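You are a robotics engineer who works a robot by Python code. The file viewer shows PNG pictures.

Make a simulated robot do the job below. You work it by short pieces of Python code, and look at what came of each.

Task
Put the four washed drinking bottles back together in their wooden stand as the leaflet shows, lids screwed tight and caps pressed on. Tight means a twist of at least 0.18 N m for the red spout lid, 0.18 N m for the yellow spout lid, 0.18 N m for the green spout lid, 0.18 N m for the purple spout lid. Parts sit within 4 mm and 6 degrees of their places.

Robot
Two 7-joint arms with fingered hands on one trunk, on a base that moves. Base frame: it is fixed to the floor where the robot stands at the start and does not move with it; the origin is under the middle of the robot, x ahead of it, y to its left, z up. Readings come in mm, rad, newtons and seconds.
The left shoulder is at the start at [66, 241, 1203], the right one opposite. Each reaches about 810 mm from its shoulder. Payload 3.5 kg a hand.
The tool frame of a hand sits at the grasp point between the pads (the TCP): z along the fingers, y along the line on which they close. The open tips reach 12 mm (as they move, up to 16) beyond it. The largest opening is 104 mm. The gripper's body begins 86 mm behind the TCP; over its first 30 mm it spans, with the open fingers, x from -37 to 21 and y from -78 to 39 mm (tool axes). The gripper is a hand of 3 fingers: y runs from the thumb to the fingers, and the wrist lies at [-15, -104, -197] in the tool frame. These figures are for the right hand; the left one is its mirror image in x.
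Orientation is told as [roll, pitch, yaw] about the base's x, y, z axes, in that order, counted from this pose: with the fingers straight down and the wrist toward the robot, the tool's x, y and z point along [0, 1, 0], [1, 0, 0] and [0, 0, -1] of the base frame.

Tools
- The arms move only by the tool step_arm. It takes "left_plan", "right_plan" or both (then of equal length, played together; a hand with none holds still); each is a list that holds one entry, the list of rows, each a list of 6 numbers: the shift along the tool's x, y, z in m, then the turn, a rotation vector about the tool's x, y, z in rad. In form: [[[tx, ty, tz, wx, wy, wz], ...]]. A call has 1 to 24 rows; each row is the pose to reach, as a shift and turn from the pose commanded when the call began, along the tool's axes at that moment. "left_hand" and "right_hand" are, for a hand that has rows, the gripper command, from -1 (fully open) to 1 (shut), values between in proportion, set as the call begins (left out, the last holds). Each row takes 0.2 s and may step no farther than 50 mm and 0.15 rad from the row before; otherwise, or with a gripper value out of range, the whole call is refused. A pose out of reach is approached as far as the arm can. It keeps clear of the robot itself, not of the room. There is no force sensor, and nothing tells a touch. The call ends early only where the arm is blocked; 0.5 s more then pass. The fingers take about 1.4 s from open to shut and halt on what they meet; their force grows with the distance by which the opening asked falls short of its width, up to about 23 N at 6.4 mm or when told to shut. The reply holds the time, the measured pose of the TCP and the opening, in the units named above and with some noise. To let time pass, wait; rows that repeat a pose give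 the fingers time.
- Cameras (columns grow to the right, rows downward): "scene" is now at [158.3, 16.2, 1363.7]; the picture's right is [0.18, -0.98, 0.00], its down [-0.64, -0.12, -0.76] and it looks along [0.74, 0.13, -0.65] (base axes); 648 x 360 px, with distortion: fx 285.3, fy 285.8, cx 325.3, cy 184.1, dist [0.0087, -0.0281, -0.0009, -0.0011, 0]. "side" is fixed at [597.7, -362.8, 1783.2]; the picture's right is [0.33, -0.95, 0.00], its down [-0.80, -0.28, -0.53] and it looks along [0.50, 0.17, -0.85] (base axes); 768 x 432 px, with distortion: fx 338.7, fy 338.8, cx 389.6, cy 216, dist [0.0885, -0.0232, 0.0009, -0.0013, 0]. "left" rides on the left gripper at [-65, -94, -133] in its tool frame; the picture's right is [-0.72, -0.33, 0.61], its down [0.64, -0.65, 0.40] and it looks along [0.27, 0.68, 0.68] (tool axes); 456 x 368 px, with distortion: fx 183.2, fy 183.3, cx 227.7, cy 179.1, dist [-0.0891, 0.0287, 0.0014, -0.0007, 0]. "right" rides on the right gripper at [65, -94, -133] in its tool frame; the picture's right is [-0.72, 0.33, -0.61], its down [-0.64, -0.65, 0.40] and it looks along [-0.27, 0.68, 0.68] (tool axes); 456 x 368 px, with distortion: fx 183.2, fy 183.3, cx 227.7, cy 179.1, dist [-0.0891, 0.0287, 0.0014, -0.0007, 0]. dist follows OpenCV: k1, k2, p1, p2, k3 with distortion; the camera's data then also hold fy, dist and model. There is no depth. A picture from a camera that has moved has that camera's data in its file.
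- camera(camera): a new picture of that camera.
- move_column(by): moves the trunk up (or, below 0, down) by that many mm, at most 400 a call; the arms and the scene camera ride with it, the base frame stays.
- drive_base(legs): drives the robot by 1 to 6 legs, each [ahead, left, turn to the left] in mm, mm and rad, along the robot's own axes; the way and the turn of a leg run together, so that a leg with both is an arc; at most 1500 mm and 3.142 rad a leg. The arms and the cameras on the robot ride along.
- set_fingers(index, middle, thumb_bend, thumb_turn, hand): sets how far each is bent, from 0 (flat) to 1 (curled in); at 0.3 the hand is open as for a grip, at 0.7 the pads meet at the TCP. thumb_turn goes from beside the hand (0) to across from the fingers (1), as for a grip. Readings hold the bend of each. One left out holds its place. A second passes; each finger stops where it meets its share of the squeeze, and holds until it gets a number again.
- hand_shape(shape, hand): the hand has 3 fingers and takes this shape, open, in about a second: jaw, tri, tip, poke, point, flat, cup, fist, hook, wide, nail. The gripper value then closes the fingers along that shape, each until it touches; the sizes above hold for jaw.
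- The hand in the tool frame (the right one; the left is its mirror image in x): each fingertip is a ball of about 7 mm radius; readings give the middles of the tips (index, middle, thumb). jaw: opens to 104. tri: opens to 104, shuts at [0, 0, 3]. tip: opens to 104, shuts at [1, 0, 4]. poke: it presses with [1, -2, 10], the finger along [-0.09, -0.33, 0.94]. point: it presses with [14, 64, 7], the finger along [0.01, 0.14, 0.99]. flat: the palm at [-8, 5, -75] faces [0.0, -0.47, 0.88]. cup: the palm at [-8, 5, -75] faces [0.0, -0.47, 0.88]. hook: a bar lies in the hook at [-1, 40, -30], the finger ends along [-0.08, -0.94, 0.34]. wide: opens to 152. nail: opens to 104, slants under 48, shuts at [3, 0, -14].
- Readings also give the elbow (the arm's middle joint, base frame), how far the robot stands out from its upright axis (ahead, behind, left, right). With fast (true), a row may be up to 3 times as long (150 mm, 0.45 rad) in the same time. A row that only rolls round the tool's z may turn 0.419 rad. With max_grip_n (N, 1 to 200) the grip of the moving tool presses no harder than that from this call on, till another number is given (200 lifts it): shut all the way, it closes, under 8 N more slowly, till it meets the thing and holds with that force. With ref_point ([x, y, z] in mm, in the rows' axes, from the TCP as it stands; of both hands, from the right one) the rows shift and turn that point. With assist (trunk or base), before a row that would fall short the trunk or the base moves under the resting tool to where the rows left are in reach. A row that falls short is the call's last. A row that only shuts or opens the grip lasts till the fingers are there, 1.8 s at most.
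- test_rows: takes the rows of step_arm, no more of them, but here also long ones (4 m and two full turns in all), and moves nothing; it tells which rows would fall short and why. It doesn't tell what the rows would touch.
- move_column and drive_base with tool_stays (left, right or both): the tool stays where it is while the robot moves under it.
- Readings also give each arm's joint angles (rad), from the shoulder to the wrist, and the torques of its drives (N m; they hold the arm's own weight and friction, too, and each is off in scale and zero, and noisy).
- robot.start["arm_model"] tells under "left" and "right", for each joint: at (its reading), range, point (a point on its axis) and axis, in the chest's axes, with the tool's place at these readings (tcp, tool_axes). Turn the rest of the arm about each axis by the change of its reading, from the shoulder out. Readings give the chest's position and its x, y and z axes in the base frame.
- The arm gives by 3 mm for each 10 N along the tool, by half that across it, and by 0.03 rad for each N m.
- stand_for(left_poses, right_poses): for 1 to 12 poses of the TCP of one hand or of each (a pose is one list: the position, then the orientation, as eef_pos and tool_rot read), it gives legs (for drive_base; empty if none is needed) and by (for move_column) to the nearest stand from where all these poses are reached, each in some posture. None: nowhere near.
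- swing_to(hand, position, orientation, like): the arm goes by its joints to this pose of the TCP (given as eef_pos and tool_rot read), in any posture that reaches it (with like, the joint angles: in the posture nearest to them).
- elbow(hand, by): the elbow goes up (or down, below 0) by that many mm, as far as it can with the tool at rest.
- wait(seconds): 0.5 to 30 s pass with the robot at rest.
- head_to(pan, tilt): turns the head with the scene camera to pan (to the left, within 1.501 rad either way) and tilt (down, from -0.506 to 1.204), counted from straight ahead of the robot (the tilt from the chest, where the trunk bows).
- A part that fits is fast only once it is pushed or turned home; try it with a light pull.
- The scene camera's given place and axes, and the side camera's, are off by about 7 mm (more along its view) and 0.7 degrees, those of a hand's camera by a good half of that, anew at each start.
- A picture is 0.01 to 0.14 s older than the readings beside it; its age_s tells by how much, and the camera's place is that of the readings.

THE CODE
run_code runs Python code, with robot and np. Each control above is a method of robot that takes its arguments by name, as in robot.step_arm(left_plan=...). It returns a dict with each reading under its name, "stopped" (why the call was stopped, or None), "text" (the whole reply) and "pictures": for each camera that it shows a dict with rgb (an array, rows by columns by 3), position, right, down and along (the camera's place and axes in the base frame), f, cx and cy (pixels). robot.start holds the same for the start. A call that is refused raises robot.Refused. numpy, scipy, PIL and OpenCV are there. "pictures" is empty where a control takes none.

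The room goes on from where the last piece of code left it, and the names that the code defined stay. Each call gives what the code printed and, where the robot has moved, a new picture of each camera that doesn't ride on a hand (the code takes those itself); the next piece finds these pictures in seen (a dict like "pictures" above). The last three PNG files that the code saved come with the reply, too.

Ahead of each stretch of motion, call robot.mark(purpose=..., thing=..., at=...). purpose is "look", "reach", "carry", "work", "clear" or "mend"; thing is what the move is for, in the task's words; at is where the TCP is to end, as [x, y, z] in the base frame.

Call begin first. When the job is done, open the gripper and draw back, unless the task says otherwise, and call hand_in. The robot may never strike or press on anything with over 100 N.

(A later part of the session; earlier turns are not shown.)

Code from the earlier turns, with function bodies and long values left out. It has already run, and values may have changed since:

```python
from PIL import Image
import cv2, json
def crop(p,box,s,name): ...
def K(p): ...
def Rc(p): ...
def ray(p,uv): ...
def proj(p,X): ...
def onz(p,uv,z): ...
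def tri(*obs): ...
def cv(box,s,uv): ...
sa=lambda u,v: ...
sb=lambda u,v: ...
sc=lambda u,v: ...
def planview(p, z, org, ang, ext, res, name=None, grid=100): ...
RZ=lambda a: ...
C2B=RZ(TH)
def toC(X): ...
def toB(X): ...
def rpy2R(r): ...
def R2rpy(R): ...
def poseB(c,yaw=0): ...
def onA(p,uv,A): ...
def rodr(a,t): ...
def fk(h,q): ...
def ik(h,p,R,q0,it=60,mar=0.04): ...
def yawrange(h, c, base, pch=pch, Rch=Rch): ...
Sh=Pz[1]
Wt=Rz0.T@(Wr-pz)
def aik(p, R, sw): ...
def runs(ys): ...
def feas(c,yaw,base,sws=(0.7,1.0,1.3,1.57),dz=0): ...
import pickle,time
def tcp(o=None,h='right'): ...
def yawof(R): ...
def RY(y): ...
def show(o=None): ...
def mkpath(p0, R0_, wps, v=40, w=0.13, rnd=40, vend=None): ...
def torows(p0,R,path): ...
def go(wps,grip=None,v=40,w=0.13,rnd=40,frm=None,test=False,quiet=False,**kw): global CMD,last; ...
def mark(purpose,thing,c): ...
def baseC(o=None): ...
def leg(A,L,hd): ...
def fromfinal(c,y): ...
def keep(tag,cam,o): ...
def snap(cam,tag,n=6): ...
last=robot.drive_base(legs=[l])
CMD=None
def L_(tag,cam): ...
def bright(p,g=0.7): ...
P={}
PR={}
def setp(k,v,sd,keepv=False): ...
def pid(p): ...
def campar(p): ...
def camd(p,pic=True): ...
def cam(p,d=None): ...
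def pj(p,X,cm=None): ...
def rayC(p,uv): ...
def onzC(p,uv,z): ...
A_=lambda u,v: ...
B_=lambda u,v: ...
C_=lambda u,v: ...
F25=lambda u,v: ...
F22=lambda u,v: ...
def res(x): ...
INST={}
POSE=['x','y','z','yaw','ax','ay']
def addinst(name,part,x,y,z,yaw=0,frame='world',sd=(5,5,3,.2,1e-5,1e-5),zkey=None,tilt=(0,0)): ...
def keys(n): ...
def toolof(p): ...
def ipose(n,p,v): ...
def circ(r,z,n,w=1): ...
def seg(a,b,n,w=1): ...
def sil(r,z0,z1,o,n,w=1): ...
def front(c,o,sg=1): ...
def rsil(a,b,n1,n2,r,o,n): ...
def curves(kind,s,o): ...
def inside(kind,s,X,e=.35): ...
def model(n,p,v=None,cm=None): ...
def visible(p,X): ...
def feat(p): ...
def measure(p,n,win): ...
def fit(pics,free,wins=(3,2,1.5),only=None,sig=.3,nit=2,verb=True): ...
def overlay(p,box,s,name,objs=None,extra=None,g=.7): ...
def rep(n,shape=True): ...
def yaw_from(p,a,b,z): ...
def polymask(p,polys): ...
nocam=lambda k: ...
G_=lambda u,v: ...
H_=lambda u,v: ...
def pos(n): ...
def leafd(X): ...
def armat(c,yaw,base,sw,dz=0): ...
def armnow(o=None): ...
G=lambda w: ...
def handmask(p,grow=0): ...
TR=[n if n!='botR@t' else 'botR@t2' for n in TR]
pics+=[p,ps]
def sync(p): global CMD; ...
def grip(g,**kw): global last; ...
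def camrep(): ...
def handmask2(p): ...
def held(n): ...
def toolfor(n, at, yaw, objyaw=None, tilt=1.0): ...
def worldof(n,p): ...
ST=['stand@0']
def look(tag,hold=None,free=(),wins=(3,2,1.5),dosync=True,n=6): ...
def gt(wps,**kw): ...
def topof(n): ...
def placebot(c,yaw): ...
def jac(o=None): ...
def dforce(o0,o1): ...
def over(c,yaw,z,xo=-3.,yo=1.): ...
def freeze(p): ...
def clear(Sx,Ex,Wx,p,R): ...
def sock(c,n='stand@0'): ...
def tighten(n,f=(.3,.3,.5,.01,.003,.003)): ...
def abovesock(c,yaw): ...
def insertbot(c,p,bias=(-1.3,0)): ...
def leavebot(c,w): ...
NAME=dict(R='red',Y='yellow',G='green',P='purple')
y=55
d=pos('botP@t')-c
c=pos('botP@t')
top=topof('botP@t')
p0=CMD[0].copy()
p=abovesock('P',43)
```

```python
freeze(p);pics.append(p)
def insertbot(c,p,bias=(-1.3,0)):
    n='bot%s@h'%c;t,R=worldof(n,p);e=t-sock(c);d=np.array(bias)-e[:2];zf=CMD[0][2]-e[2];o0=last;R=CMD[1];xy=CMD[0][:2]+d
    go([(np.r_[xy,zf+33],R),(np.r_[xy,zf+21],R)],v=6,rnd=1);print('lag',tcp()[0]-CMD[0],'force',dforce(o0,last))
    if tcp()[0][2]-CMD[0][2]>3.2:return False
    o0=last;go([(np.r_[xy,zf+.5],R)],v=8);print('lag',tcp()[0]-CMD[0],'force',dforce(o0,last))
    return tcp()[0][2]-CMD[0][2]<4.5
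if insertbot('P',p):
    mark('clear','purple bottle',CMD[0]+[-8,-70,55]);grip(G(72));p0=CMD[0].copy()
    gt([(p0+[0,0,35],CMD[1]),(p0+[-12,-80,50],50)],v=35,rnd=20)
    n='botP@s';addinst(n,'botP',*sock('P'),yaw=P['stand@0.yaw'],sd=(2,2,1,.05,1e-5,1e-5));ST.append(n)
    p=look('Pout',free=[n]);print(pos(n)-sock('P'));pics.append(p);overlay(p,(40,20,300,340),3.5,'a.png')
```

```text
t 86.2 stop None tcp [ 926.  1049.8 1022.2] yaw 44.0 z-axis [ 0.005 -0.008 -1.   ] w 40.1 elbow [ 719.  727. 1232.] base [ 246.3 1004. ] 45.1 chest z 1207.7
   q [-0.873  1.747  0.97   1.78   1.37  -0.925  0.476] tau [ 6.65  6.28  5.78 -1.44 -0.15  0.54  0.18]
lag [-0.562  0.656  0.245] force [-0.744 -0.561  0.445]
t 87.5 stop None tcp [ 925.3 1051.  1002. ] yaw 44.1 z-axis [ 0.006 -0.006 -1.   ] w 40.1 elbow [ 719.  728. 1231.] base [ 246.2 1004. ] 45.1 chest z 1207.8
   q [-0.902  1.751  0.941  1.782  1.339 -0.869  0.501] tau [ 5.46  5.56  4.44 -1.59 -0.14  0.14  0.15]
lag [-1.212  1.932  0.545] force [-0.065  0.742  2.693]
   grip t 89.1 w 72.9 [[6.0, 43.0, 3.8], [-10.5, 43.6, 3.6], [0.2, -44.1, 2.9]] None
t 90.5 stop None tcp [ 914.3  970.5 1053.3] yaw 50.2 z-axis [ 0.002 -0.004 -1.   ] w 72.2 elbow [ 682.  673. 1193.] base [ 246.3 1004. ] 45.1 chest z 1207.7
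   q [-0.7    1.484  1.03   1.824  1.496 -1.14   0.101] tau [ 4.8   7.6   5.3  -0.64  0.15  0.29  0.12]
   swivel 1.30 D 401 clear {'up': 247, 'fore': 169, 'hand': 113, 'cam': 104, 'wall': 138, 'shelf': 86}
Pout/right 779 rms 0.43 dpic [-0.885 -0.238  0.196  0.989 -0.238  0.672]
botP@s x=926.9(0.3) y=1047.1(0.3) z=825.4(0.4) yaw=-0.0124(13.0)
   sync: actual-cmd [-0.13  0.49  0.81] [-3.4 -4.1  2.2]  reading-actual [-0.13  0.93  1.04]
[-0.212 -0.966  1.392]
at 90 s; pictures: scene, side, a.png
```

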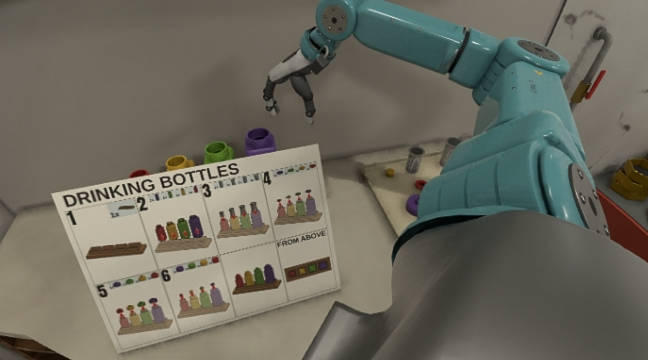

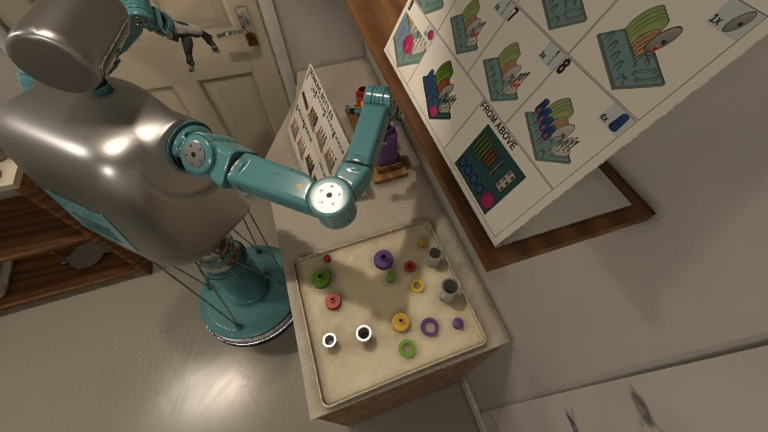

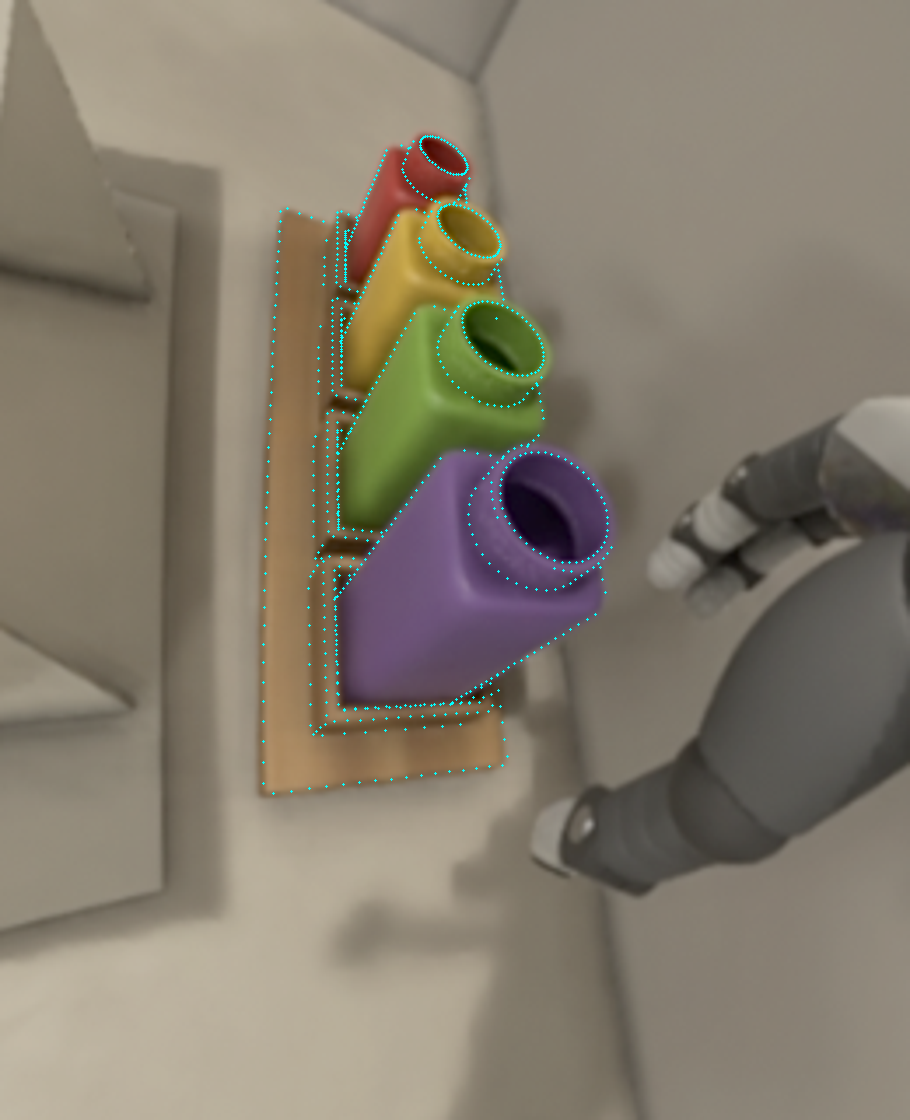

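```python
setp('floor.z',824.5,3)
for c in'RYGP':INST['bot%s@s'%c]['zkey']='floor.z'
for j,c in enumerate('RYGP'):
    for k in('bot%s.ro','str%s.ro'):PR[k%c]=(P[k%c],.3)
for x in pics:
    for n in x['objs']:
        if '#' in n:
            for k,s in zip(POSE,(2,2,2,.1,.05,.05)):PR[n+'.'+k]=(P[n+'.'+k],s)
t0=time.time();fit(pics,lambda k:True,wins=(1.5,1.2));print(time.time()-t0);rep('stand@0');print(P['tray.z'],P['floor.z']);camrep();sync(p)
for n in ST[1:]+TR:rep(n)
D=np.array([(lambda a,b:a[1].T@(b[0]-a[0]))(toolof(x),tcp(x['rd'])) for x in pics if x['cam']=='right']);print(D.mean(0),D.std(0))
```

```text
start/side 1928 rms 0.34 dpic [ 0. -0. -0.  0.  0.  0.]
start/scene 1202 rms 0.40 dpic [0.224 0.018 0.153 1.271 0.555 0.744]
mid2/scene 1434 rms 0.32 dpic [-0.35   0.225 -0.185 -0.995 -0.259 -0.974]
mid2/right 1004 rms 0.36 dpic [ 0.086  0.043 -0.533 -0.571 -1.53   0.774]
w0/scene 428 rms 0.32 dpic [ 0.042 -0.151  0.029 -0.09  -0.387  0.317]
w0/right 1300 rms 0.34 dpic [ 0.963  1.076 -0.199 -0.205 -2.507  0.546]
r1/right 1032 rms 0.34 dpic [-0.899  0.839 -0.426  1.96   0.594  0.435]
r1/scene 483 rms 0.38 dpic [ 0.071 -0.055 -0.025 -0.405 -0.167 -0.018]
r2/right 925 rms 0.40 dpic [-0.814 -0.203  0.538  0.555  0.707 -0.424]
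r3/right 668 rms 0.32 dpic [-0.04   0.129  0.429 -0.507  0.201 -0.396]
r4/right 459 rms 0.36 dpic [ 0.036  0.163  0.345  0.039  0.885 -0.411]
r6/right 599 rms 0.38 dpic [-0.096 -0.194  0.207 -0.052 -0.367  0.029]
y1/right 883 rms 0.35 dpic [ 0.49  -0.595  0.427  0.2   -3.025  0.637]
y2/right 697 rms 0.31 dpic [ 0.189  0.212  0.     0.188  0.879 -0.362]
Yover/right 565 rms 0.35 dpic [ 0.374  0.181 -0.385 -1.977  0.917 -1.002]
y6/right 747 rms 0.35 dpic [-0.873  0.247  0.212 -0.817 -0.355 -0.454]
g1/right 1006 rms 0.34 dpic [ 0.228 -0.438 -0.241 -1.456 -2.7    1.072]
g2/right 730 rms 0.36 dpic [-0.209 -0.153  0.193  0.1    1.322  0.08 ]
Gover/right 750 rms 0.37 dpic [-0.455 -0.112  0.333 -1.004 -0.207 -1.135]
Gout/right 793 rms 0.34 dpic [ 0.418 -0.521 -1.32  -0.238  1.093  0.281]
p1/right 1306 rms 0.36 dpic [ 0.806 -0.154  0.654  1.443  0.849  1.181]
p2/right 808 rms 0.34 dpic [ 0.265 -0.225  0.268  1.61   1.929  0.049]
Pover/right 792 rms 0.34 dpic [ 0.179  0.11  -0.481 -0.617  1.797 -1.157]
Pout/right 761 rms 0.36 dpic [-0.73  -0.262 -0.018  0.892 -0.393  0.23 ]
30.139244318008423
stand@0 x=928.4(0.4) z=803.6(0.7) yaw=-0.0088(0.8) w=65.0(0.1) l0=-199.3(0.4) l1=200.3(0.6) hb=17.8(0.3) H=51.0(0.3) t=7.3(0.0) sR=28.2(0.1) yR=141.1(0.5) sY=30.9(0.1) yY=55.9(0.4) sG=33.4(0.1) yG=-34.7(0.4) sP=35.9(0.1) yP=-130.3(0.4) c=1.9(0.0) hc=7.6(0.1)
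805.0010524152012 824.8170932936803
right [(np.float64(-0.7951), 0.5013), (np.float64(1.0368), 0.3896), (np.float64(1.2786), 0.5008), (np.float64(-0.0026), 0.0006), (np.float64(0.0043), 0.0006), (np.float64(0.0002), 0.0006)]
   sync: actual-cmd [-0.03 -0.1   0.24] [-0.4  0.   0.3]  reading-actual [-0.1   1.03  0.8 ]
botR@s x=930.4(0.5) y=1320.1(0.5) z=824.8(0.7) yaw=-0.0038(6.6) a=25.3(0.1) rc=5.5(0.2) hb=103.3(0.3) H=123.8(0.2) ro=18.4(0.1) ri=15.0(0.0)
botY@s x=929.7(0.4) y=1233.9(0.4) z=824.8(0.7) yaw=0.0132(6.5) a=28.0(0.1) rc=5.9(0.2) hb=125.5(0.3) H=143.6(0.2) ro=20.8(0.0) ri=17.5(0.0)
botG@s x=929.0(0.4) y=1143.5(0.4) z=824.8(0.7) yaw=0.0061(6.2) a=30.0(0.1) rc=5.2(0.3) hb=144.6(0.3) H=163.3(0.2) ro=23.6(0.1) ri=20.0(0.0)
botP@s x=927.5(0.4) y=1047.3(0.4) z=824.8(0.7) yaw=-0.0095(14.0) a=32.2(0.1) rc=5.5(0.3) hb=165.7(0.2) H=183.5(0.2) ro=26.1(0.1) ri=22.7(0.0)
lidR@t x=610.5(0.3) y=605.3(0.3) z=805.0(0.7) ro=22.5(0.1) hb=19.0(0.3) H=32.2(0.4) rs=7.0(0.1) rsi=4.1(0.1)
lidY@t x=773.4(0.4) y=483.4(0.4) z=805.0(0.7) ro=24.9(0.1) hb=19.5(0.4) H=32.6(0.4) rs=8.1(0.1) rsi=4.5(0.2)
lidG@t x=592.7(0.3) y=685.2(0.3) z=805.0(0.7) ro=27.7(0.1) hb=18.7(0.4) H=32.8(0.5) rs=8.9(0.1) rsi=6.3(0.1)
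lidP@t x=791.6(0.3) y=682.1(0.3) z=805.0(0.7) ro=30.2(0.1) hb=18.4(0.4) H=31.8(0.5) rs=9.9(0.1) rsi=7.5(0.1)
capR@t x=626.9(0.3) y=746.6(0.3) z=805.0(0.7) ro=11.1(0.1) H=14.3(0.5)
capY@t x=930.3(0.5) y=698.2(0.4) z=805.0(0.7) ro=12.1(0.2) H=14.0(0.6)
capG@t x=792.1(0.4) y=619.9(0.4) z=805.0(0.7) ro=13.4(0.1) H=14.2(0.4)
capP@t x=925.6(0.5) y=428.4(0.5) z=805.0(0.7) ro=14.2(0.1) H=14.2(0.4)
ringR@t x=863.4(0.4) y=633.0(0.4) z=805.0(0.7) ro=17.6(0.1) ri=7.7(0.1) H=5.4(0.2)
ringY@t x=861.2(0.4) y=567.4(0.4) z=805.0(0.7) ro=19.7(0.1) ri=10.8(0.1) H=5.3(0.2)
ringG@t x=768.1(0.4) y=414.5(0.4) z=805.0(0.7) ro=22.8(0.1) ri=12.4(0.1) H=5.1(0.3)
ringP@t x=848.7(0.4) y=445.7(0.4) z=805.0(0.7) ro=25.3(0.1) ri=14.9(0.2) H=4.8(0.2)
strR@t x=577.4(0.3) y=498.0(0.3) z=805.0(0.7) ro=18.2(0.1) rb=14.1(0.2) ri=12.5(0.1) H=39.5(0.4)
strY@t x=667.6(0.4) y=480.4(0.4) z=805.0(0.7) ro=20.6(0.1) rb=16.7(0.1) ri=15.0(0.1) H=54.0(0.3)
strG@t x=935.8(0.4) y=624.8(0.4) z=805.0(0.7) ro=23.0(0.2) rb=18.9(0.1) ri=17.3(0.1) H=67.8(0.2)
strP@t x=930.0(0.4) y=511.6(0.4) z=805.0(0.7) ro=25.7(0.2) rb=21.1(0.1) ri=19.9(0.1) H=81.9(0.2)
[ 0.61   0.694 -0.727] [0.629 0.596 0.687]
at 90 s; pictures: none, as the robot has not moved
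```

```python
CAMT=np.array([64.8,-94.3,-132.4]);sync(p)
def over(c,yaw,z,xo=-3.,yo=0.): return np.r_[np.array(c[:2])-(RY(yaw)@[xo,yo,0])[:2],z]
n='strR@t';c=pos(n);top=topof(n);y=45
mark('reach','red bottle\'s strainer',over(c,y,top+1.5))
gt([((870,820,1040),48),(over(c,y,top+85),y),(over(c,y,top+25),y)],rnd=45,grip=G(54))
p=look('sr1',free=[n]);print(pos(n)-c);pics.append(p)
overlay(p,(0,60,400,368),3,'a.png');
```

```text
sync: actual-cmd [-0.01  0.92  0.3 ] [0. 0. 0.]  reading-actual [-0.09  0.11  0.5 ]
t 94.7 stop None tcp [575.7 498.6 869.2] yaw 45.1 z-axis [-0.002  0.001 -1.   ] w 52.8 elbow [ 357.  646. 1041.] base [ 246.3 1004. ] 45.1 chest z 1206.3
   q [-0.824  0.22   1.773  1.353  1.55  -1.77  -1.567] tau [-7.12  5.3   3.65  2.15  0.69 -0.08  0.16]
   swivel 0.83 D 488 clear {'up': 302, 'fore': 416, 'hand': 436, 'cam': 497, 'wall': 483, 'shelf': 389}
sr1/right 638 rms 0.53 dpic [-0.299 -1.416  0.754  1.4   -2.402  2.688]
   poor fit: {'stand@0': np.float64(0.76)}
strR@t x=577.5(0.2) y=498.0(0.2) z=805.0(0.7)
   sync: actual-cmd [ 0.85 -0.28 -0.67] [2.7 5.3 0.1]  reading-actual [-0.38 -1.18  0.36]
[0.095 0.057 0.   ]
at 95 s; pictures: scene, side, a.png
```

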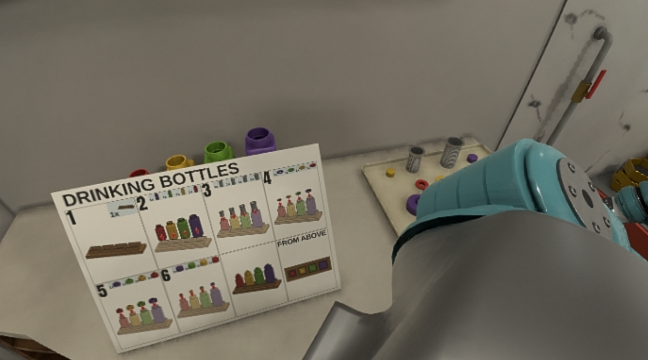

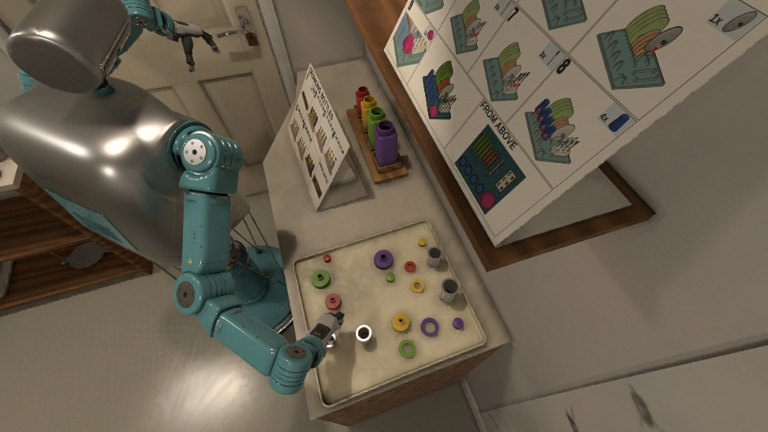

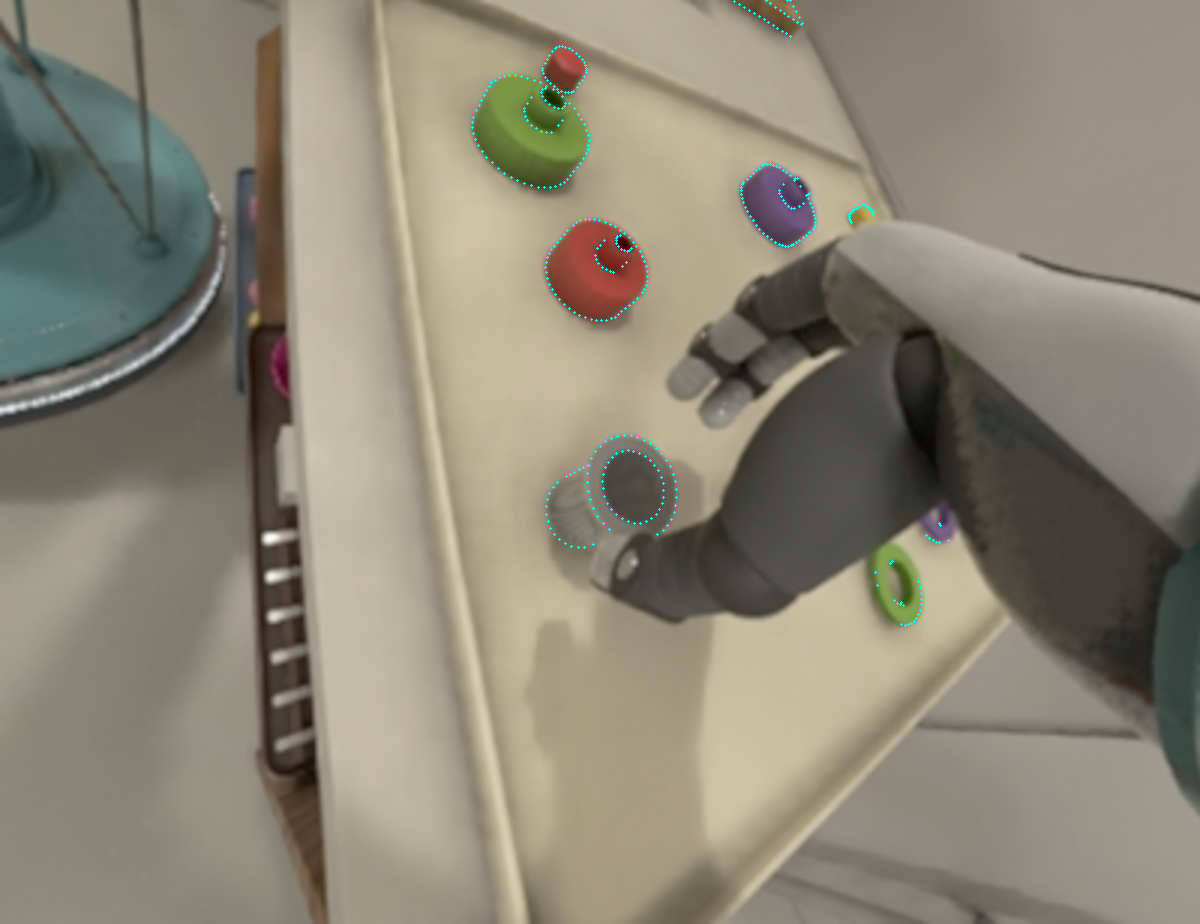

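```python
c=pos(n);top=topof(n)
gt([(over(c,y,top+12),y),(over(c,y,top+1.5),y)],v=14,rnd=3)
grip(1.0,max_grip_n=8)
p=snap('right','sr2');p['mask']=handmask2(p);p['objs']=TR+ST
pt,Rt=toolof(p);tips=np.array(last['right_fingertips'])@Rt.T+pt
overlay(p,(170,150,280,260),9,'a.png',extra=tips);
```

```text
t 95.8 stop None tcp [575.  499.2 847.5] yaw 45.2 z-axis [ 0.005 -0.002 -1.   ] w 52.8 elbow [ 363.  653. 1033.] base [ 246.3 1004. ] 45.1 chest z 1206.3
   q [-0.796  0.211  1.747  1.316  1.525 -1.737 -1.62 ] tau [-6.49  4.69  3.7   2.28  0.7  -0.17  0.15]
   swivel 0.83 D 494 clear {'up': 302, 'fore': 409, 'hand': 432, 'cam': 491, 'wall': 486, 'shelf': 408}
   grip t 97.3 w 29.5 [[6.2, 19.8, 3.2], [-11.0, 19.0, 4.0], [0.3, -23.2, 3.3]] None
at 97 s; pictures: scene, side, a.png
```

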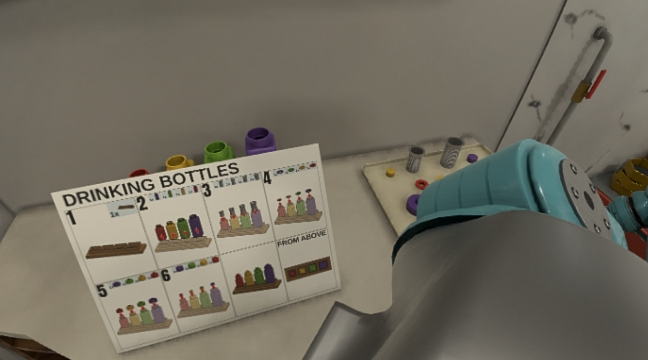

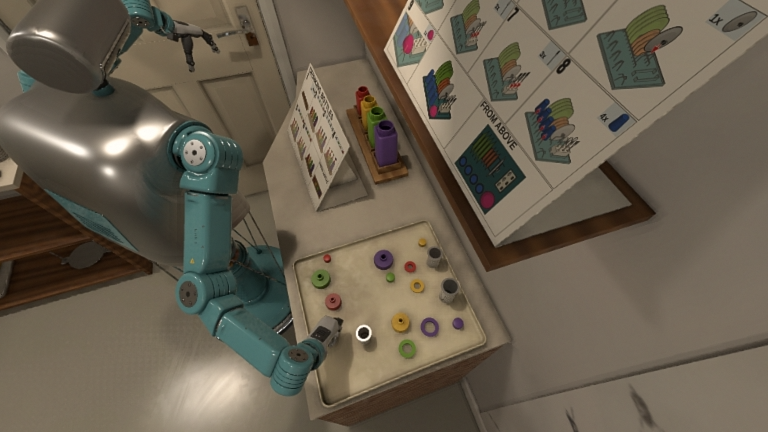

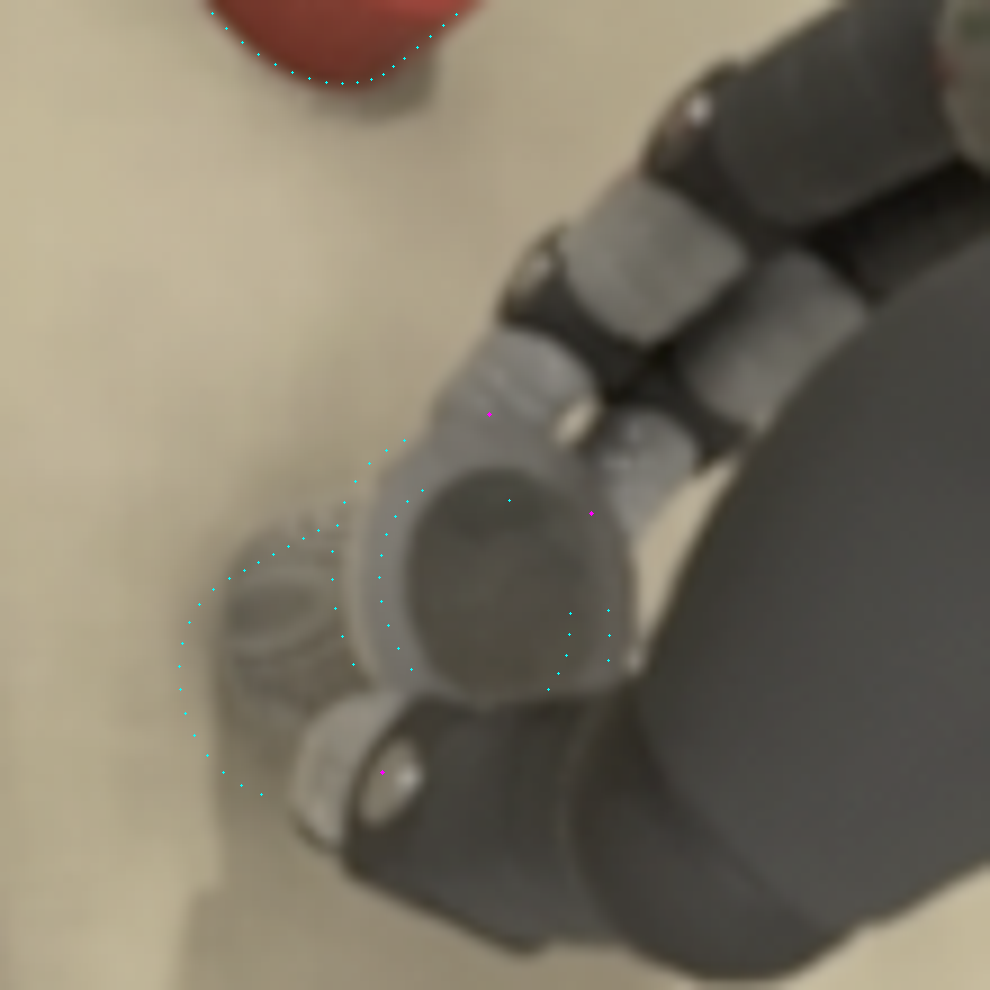

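```python
def handmask3(p,hold=None):
    rd=p['rd'];pt,Rt=toolof(p);T=np.array(rd['right_fingertips']);m=np.zeros(p['rgb'].shape[:2],'u1');o,Rcam=cam(p)
    def ball(x,r):
        X=pt+Rt@x;u=pj(p,X);cv2.circle(m,(int(round(u[0]*4)),int(round(u[1]*4))),int(4*(r*p['f']/((X-o)@Rcam[2]))),1,-1,shift=2)
    for t,b in((T[0],np.array([6,28,-72.])),(T[1],np.array([-14,28,-72.]))):
        k=t+[0,(5+max(0,55-abs(t[1]))*.3),-26]
        for s in np.linspace(0,1,6):ball(t+[0,-1,2]+(k-t)*s,10+2*s);ball(k+(b-k)*s,12+3*s)
    if hold:
        t,R=worldof(hold,p);part=INST[hold]['part'];ro=P[part+'.ro'];H=P[part+('.hb' if part[:3]=='lid' else '.H')]
        cv2.fillPoly(m,[(pj(p,circ(ro-2.5,H,40)[0]@R.T+t)*4).round().astype('i4')],0,shift=2)
    u=pj(p,pt+Rt@T[2])
    th=np.array([u+[-11.5,0],u+[-8,-8],u+[-2,-10.5],u+[12,-10],(241,min(u[1]-9,232)),(243,212),(252,194),(274,178),(273,140),(293,131),(456,167),(456,368),(410,368),(380,300),(340,280),(315,238),(262,266),(238,266),u+[17,24],u+[-7,13]])
    cv2.fillPoly(m,[(th*4).round().astype('i4')],1,shift=2)
    return m.astype(bool)
def look(tag,hold=None,free=(),wins=(3,2,1.5),dosync=True,n=8,p=None):
    if p is None:p=snap('right',tag,n)
    p['objs']=TR+ST+([hold] if hold else[]);fr=tuple(x+'.' for x in[pid(p),*free,*([hold] if hold else[])])
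    for w in wins:
        p['mask']=handmask3(p,hold);st=fit([p],lambda k:k.startswith(fr),wins=(w,),verb=(w==wins[-1]))
    bad={n:round(float(v[1]),2) for(i,n),v in st.items() if v[1]>.6 and v[0]>10}
    if bad:print('   poor fit:',bad)
    if hold:rep(hold,False);print('   held pts,rms',st.get((pid(p),hold)))
    for f in free:rep(f,False)
    if dosync:sync(p)
    return p
def showmask(p,box,s,name,**kw):
    im=overlay(p,box,s,None,**kw);mk=cv2.resize(p['mask'][box[1]:box[3],box[0]:box[2]].astype('u1'),im.shape[1::-1],interpolation=0)
    e=cv2.morphologyEx(mk,cv2.MORPH_GRADIENT,np.ones((2,2),'u1'))>0;im[e]=(255,0,0);Image.fromarray(im).save(name)
def mouth(c): return pos('bot%s@s'%c)+[0,0,P['bot%s.H'%c]]
mark('carry','red bottle\'s strainer',mouth('R')+[0,0,4])
p0=CMD[0].copy();m=mouth('R')
gt([(p0+[0,0,70],y),((860,800,1075),55),((925,1000,1075),60),((926,1150,1070),63),((m[0],m[1]-15,1035),65),(over(m,65,m[2]+62),65)],v=44,rnd=35);print(last['right_fingertips'])
addinst('strR@h','strR',-3,1,P['strR.H']+1,frame='hand',sd=(2,2,2,.1,.04,.04));TR.remove('strR@t')
p=look('sr3','strR@h',wins=(4,3,2,1.5))
showmask(p,(150,150,280,280),8,'a.png')
```

```text
Traceback (most recent call last):
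  File "code51", line 33, in <module>
    gt([(p0+[0,0,70],y),((860,800,1075),55),((925,1000,1075),60),((926,1150,1070),63),((m[0],m[1]-15,1035),65),(over(m,65,m[2]+62),65)],v=44,rnd=35);print(last['right_fingertips'])
    ~~^^^^^^^^^^^^^^^^^^^^^^^^^^^^^^^^^^^^^^^^^^^^^^^^^^^^^^^^^^^^^^^^^^^^^^^^^^^^^^^^^^^^^^^^^^^^^^^^^^^^^^^^^^^^^^^^^^^^^^^^^^^^^^^^^^^^^^^^^^^^^^
  File "code33", line 6, in gt
    if 'every row' not in tx: raise RuntimeError(tx)
                              ^^^^^^^^^^^^^^^^^^^^^^
RuntimeError: right hand would fall short: row 23, 24 (row 23: joint 1, 2 at its end (1 is at the shoulder); short by 19.0 mm and 0.0 rad; another posture of the arm reaches the last pose; with assist the robot looks for a place from which the rows are in reach)
at 97 s; pictures: scene, side
```

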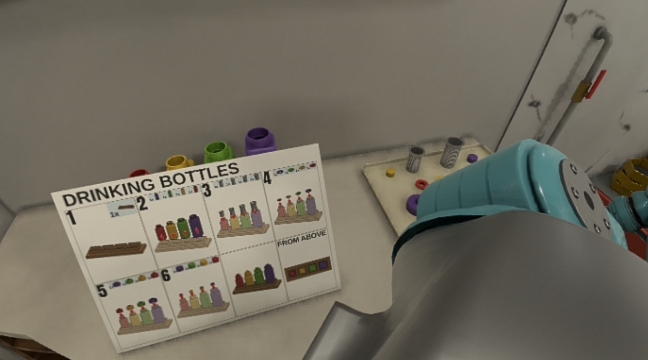

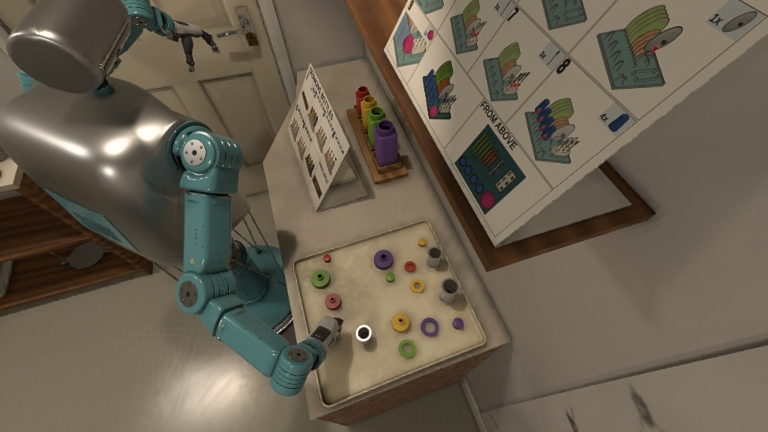

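```python
def tst(wps,**kw):
    p0,R=CMD or tcp();path=mkpath(p0,R,wps,kw.get('v',44),kw.get('w',.13),kw.get('rnd',35))
    idx=np.unique(np.linspace(0,len(path)-1,min(24,len(path))).round().astype(int))
    return len(path),robot.test_rows(right_plan=[torows(p0,R,[path[i] for i in idx])])['text'].split('\n')[0][:170]
end=[((926,1150,1070),63),((m[0],m[1]-15,1035),65),(over(m,65,m[2]+62),65),(over(m,65,m[2]),65)]
for nm,w in dict(
 low=[(p0+[0,0,60],y),((860,760,915),50),((925,900,960),55),((925,970,1075),60)],
 low2=[(p0+[0,0,60],y),((930,640,940),20),((960,850,940),30),((930,970,1075),50)],
 low3=[(p0+[0,0,60],y),((800,800,900),80),((930,900,920),90),((925,970,1075),70)],
 low4=[(p0+[0,0,60],y),((900,780,890),0),((930,950,900),0),((930,970,1075),30)],
 hi=[(p0+[0,0,60],y),((800,600,1100),30),((925,970,1100),60)],
 ).items(): print(nm,tst(w+end))
```

```text
low (29, 'every row is in reach')
low2 (31, 'every row is in reach')
low3 (29, 'every row is in reach')
low4 (31, 'every row is in reach')
hi (29, 'right hand would fall short: row 22, 23, 24 (row 22: joint 1, 2 at its end (1 is at the shoulder); short by 28.0 mm and 0.0 rad; another posture of the arm reaches the la')
at 97 s; pictures: scene, side
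```

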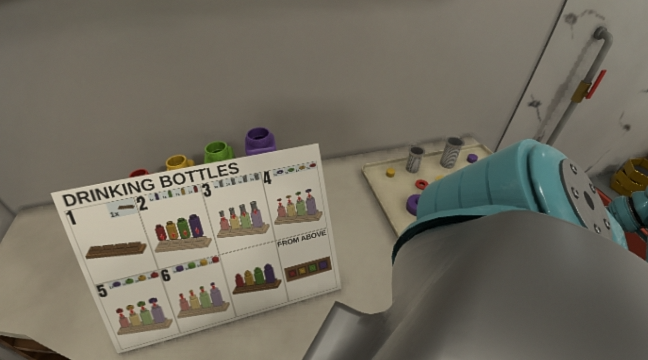

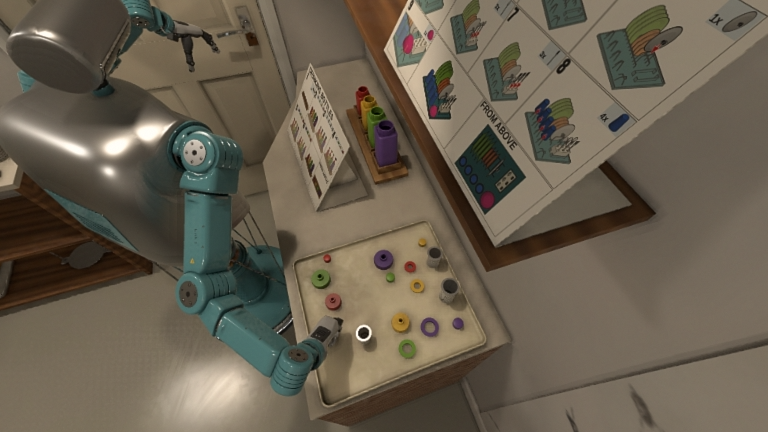

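```python
gt([(p0+[0,0,60],y),((860,760,915),50),((925,895,960),55),((925,955,1070),60),((925,990,1075),60)],v=42,rnd=35);print(last['right_fingertips'])
addinst('strR@h','strR',-3,1,P['strR.H']+1,frame='hand',sd=(2,2,2,.1,.04,.04));TR.remove('strR@t')
p=look('sr3','strR@h',wins=(4,3,2,1.5))
showmask(p,(150,150,280,280),8,'a.png')
```

```text
t 102.0 stop None tcp [ 923.7  992.7 1074.4] yaw 60.3 z-axis [ 0.003 -0.004 -1.   ] w 24.4 elbow [ 706.  703. 1173.] base [ 246.3 1004. ] 45.1 chest z 1204.8
   q [ 0.574  1.424 -0.086  1.688  1.548 -1.306 -0.124] tau [ 5.61 10.38  5.04  0.22  0.29  0.29  0.19]
   swivel 1.13 D 429 clear {'up': 215, 'fore': 173, 'hand': 136, 'cam': 128, 'wall': 112, 'shelf': 66}
[[6.0, 17.5, 4.2], [-10.6, 17.7, 4.1], [-1.2, -22.8, 2.6]]
sr3/right 857 rms 0.43 dpic [-0.561  0.649 -0.184  0.402  2.173 -1.379]
strR@h x=-0.3(0.4) y=5.5(0.6) z=38.4(0.9) ax=-0.1389(9.7) ay=-0.0650(7.9)
   held pts,rms (54, np.float64(0.44287133366396114))
   sync: actual-cmd [-1.62  1.28 -1.03] [-4.2 -7.4  4.3]  reading-actual [0.29 1.38 0.43]
at 102 s; pictures: scene, side, a.png
```

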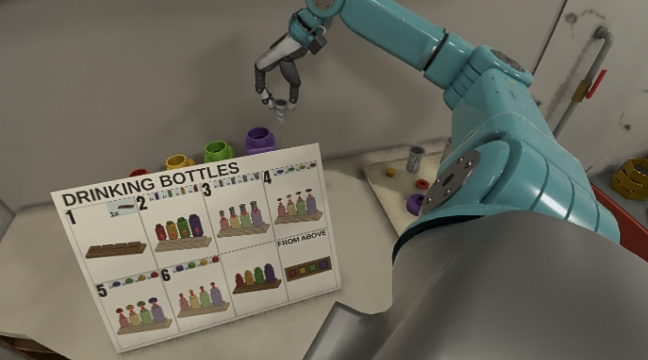

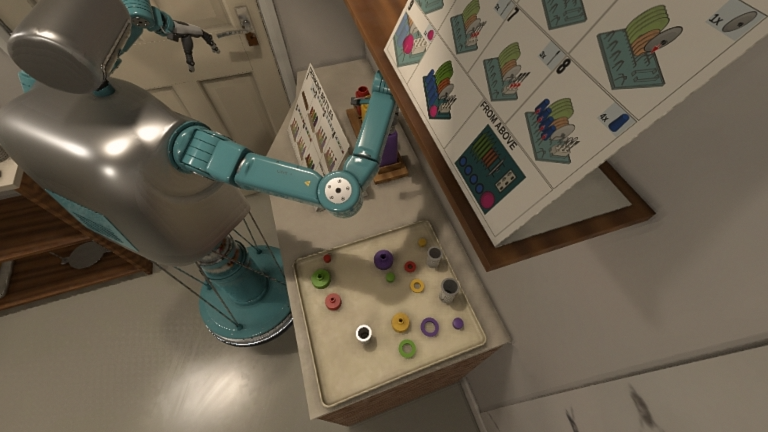

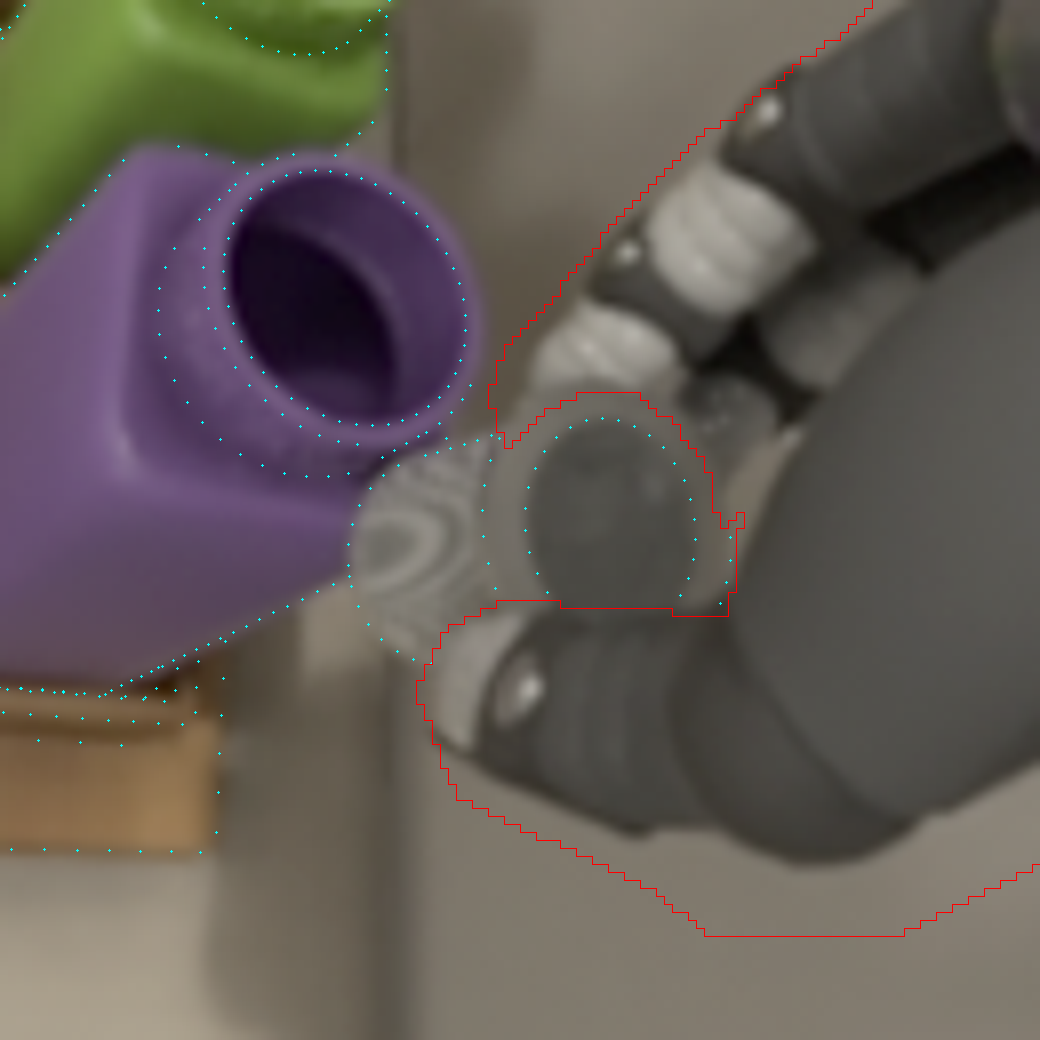

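```python
ps=snap('scene','sr3',16);ps['objs']=ST[1:]+['strR@h'];ps['mask']=None
fit([ps],lambda k:k.startswith(pid(ps)),wins=(2,1.5),only=ST[1:])
pt,Rt=tcp();tips=np.array(last['right_fingertips'])@Rt.T+pt
im=ps['rgb'].astype(float);ps2=dict(ps);ps2['rgb']=np.clip((im-40)*2,0,255).astype('u1')
overlay(ps2,(245,80,315,160),14,'a.png',extra=tips,g=1);overlay(ps2,(245,80,315,160),14,'b.png',objs=[],g=1);
```

```text
sr3/scene 284 rms 0.39 dpic [-0.111  0.233 -0.117 -1.36  -1.325 -1.058]
at 102 s; pictures: a.png, b.png
```

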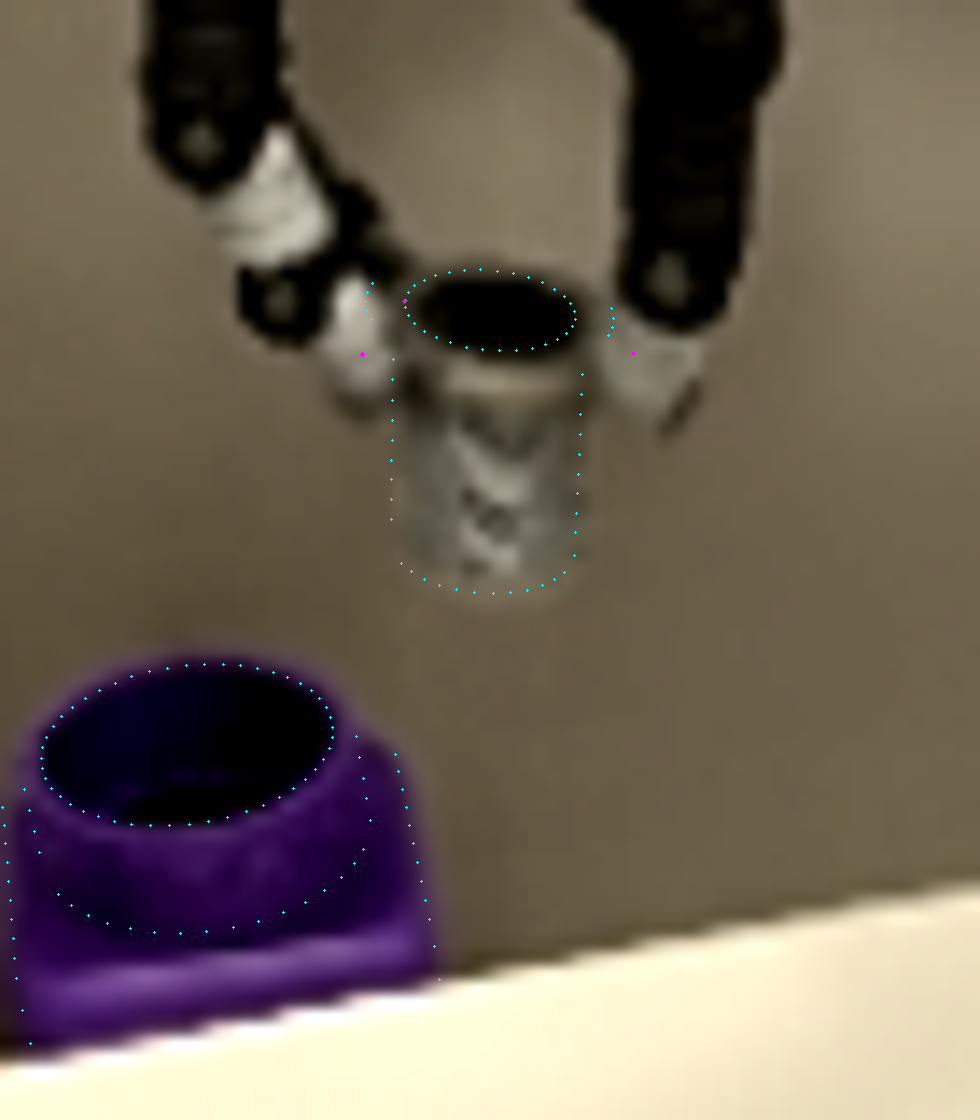

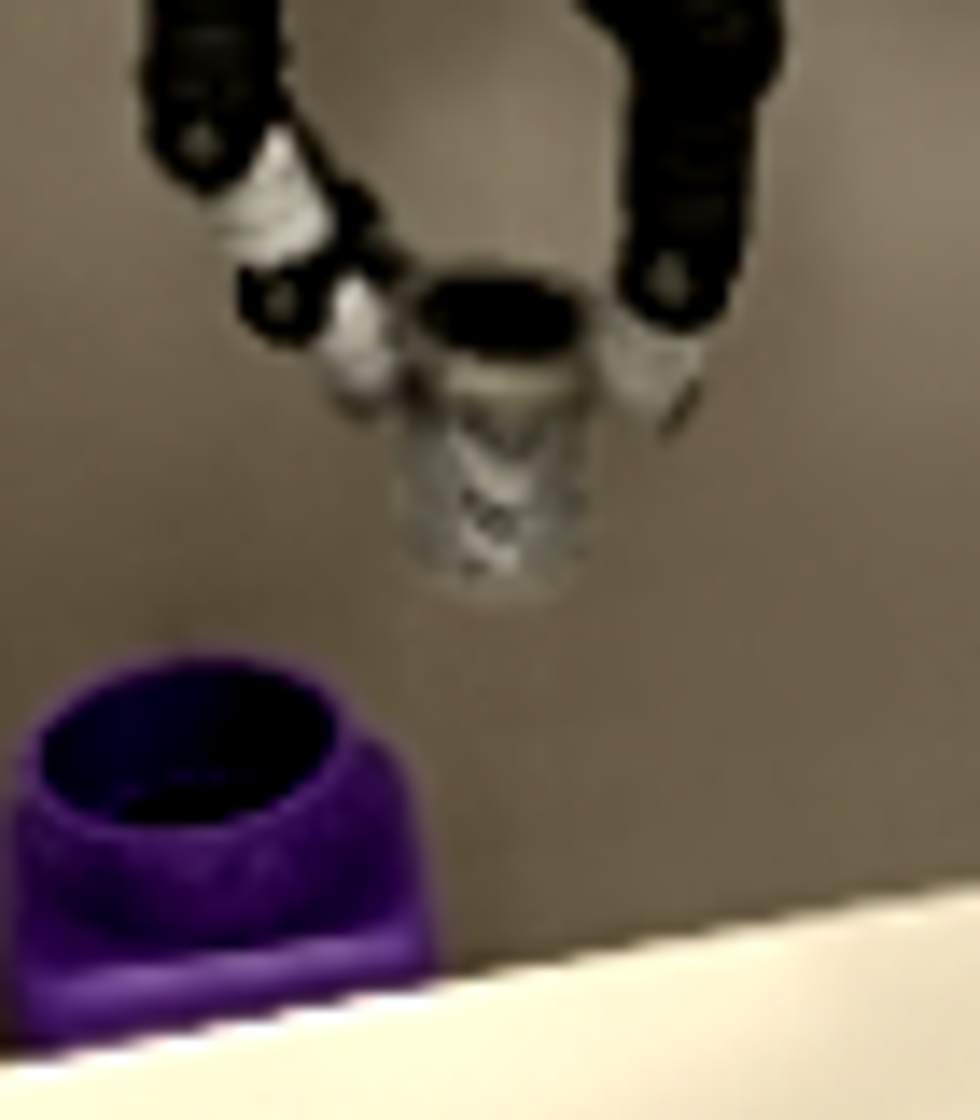

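```python
def armpred(T,sw):
    Rk=C2B.T@np.array(last['chest axes']).T;pk=toC(last['chest position']);s=aik(Rk.T@(T[0]-pk),Rk.T@T[1],sw)
    if not s:return None
    W=T[0]+T[1]@Wt;S_=Rk@Sh+pk
    return int(np.linalg.norm(W-S_)),{k:int(v) for k,v in clear(S_,Rk@s[0][2]+pk,W,*T).items()}
n='strR@h';m=mouth('R');y=52
for tl in(.5,.7,1):
    for dz in(10,-30):print(tl,dz,armpred(toolfor(n,m+[0,0,dz],y,tilt=tl),1.0))
T=toolfor(n,m+[0,0,10],y,tilt=.7)
print(tst([((926,1150,1070),58),(T[0]+[0,-15,30],T[1]),T,toolfor(n,m+[0,0,-32],y,tilt=.7)]))
```

```text
0.5 10 (552, {'up': 52, 'fore': 57, 'hand': 116, 'cam': 65, 'wall': 118, 'shelf': 136})
0.5 -30 (553, {'up': 37, 'fore': 36, 'hand': 100, 'cam': 36, 'wall': 118, 'shelf': 176})
0.7 10 (558, {'up': 59, 'fore': 64, 'hand': 117, 'cam': 68, 'wall': 116, 'shelf': 133})
0.7 -30 (559, {'up': 44, 'fore': 42, 'hand': 103, 'cam': 38, 'wall': 116, 'shelf': 173})
1 10 (567, {'up': 73, 'fore': 75, 'hand': 120, 'cam': 70, 'wall': 114, 'shelf': 130})
1 -30 (568, {'up': 57, 'fore': 51, 'hand': 106, 'cam': 41, 'wall': 114, 'shelf': 170})
(11, 'every row is in reach')
at 102 s; pictures: scene, side
```

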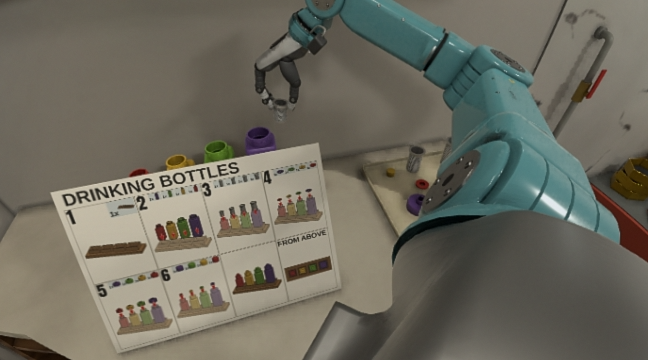

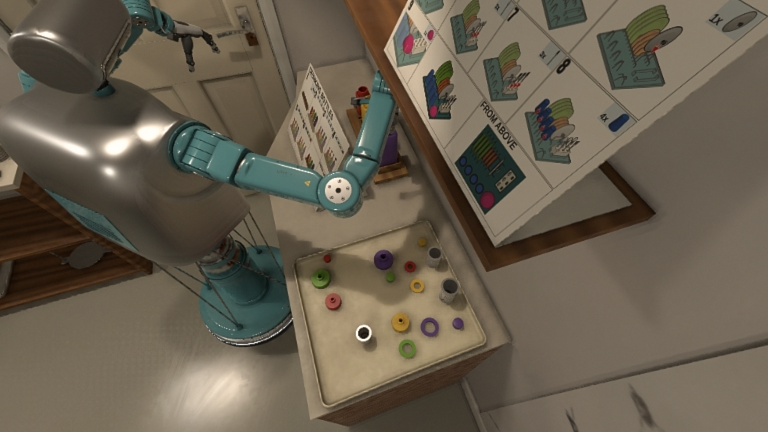

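```python
freeze(p);pics.append(p)
def soften(n,f=(1,1,.7,.01,.02,.02)):tighten(n,f)
soften(n);T=toolfor(n,m+[0,0,9],y,tilt=.8)
gt([((926,1150,1070),58),(T[0]+[0,-12,28],T[1]),T],v=35,rnd=20);print(last['right_fingertips'])
p=look('sr4',n);t,R=worldof(n,p);print('offset',t-m,R[:,2])
overlay(p,(150,160,270,280),8,'a.png');
```

```text
t 104.9 stop None tcp [ 929.9 1318.8  997.7] yaw 51.6 z-axis [-0.029 -0.117 -0.993] w 21.8 elbow [ 715. 1034. 1148.] base [ 246.3 1004. ] 45.1 chest z 1204.9
   q [ 1.45   0.314 -0.745  0.728  0.74  -1.311  0.075] tau [12.61  0.99  2.75  3.28  0.13  0.3   0.19]
   swivel 0.78 D 563 clear {'up': 56, 'fore': 59, 'hand': 120, 'cam': 70, 'wall': 112, 'shelf': 132}
[[5.5, 16.0, 3.8], [-11.4, 16.4, 3.7], [0.4, -21.5, 3.7]]
sr4/right 632 rms 0.59 dpic [ 0.216  0.148  0.554 -1.907 -2.159 -0.346]
   poor fit: {'stand@0': 0.62, 'strR@h': 0.99}
strR@h x=-1.7(0.4) y=4.7(0.6) z=38.3(0.6) yaw=0.0000(10.0) ax=-0.1375(13.4) ay=-0.0477(10.3)
   held pts,rms (43, np.float64(0.9922245668359595))
   sync: actual-cmd [ 3.26 -0.84  0.31] [-1.   3.7 -3.8]  reading-actual [-1.22 -0.95  1.13]
offset [ 3.718 -2.401  9.519] [-0.016 -0.017  1.   ]
at 105 s; pictures: scene, side, a.png
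```

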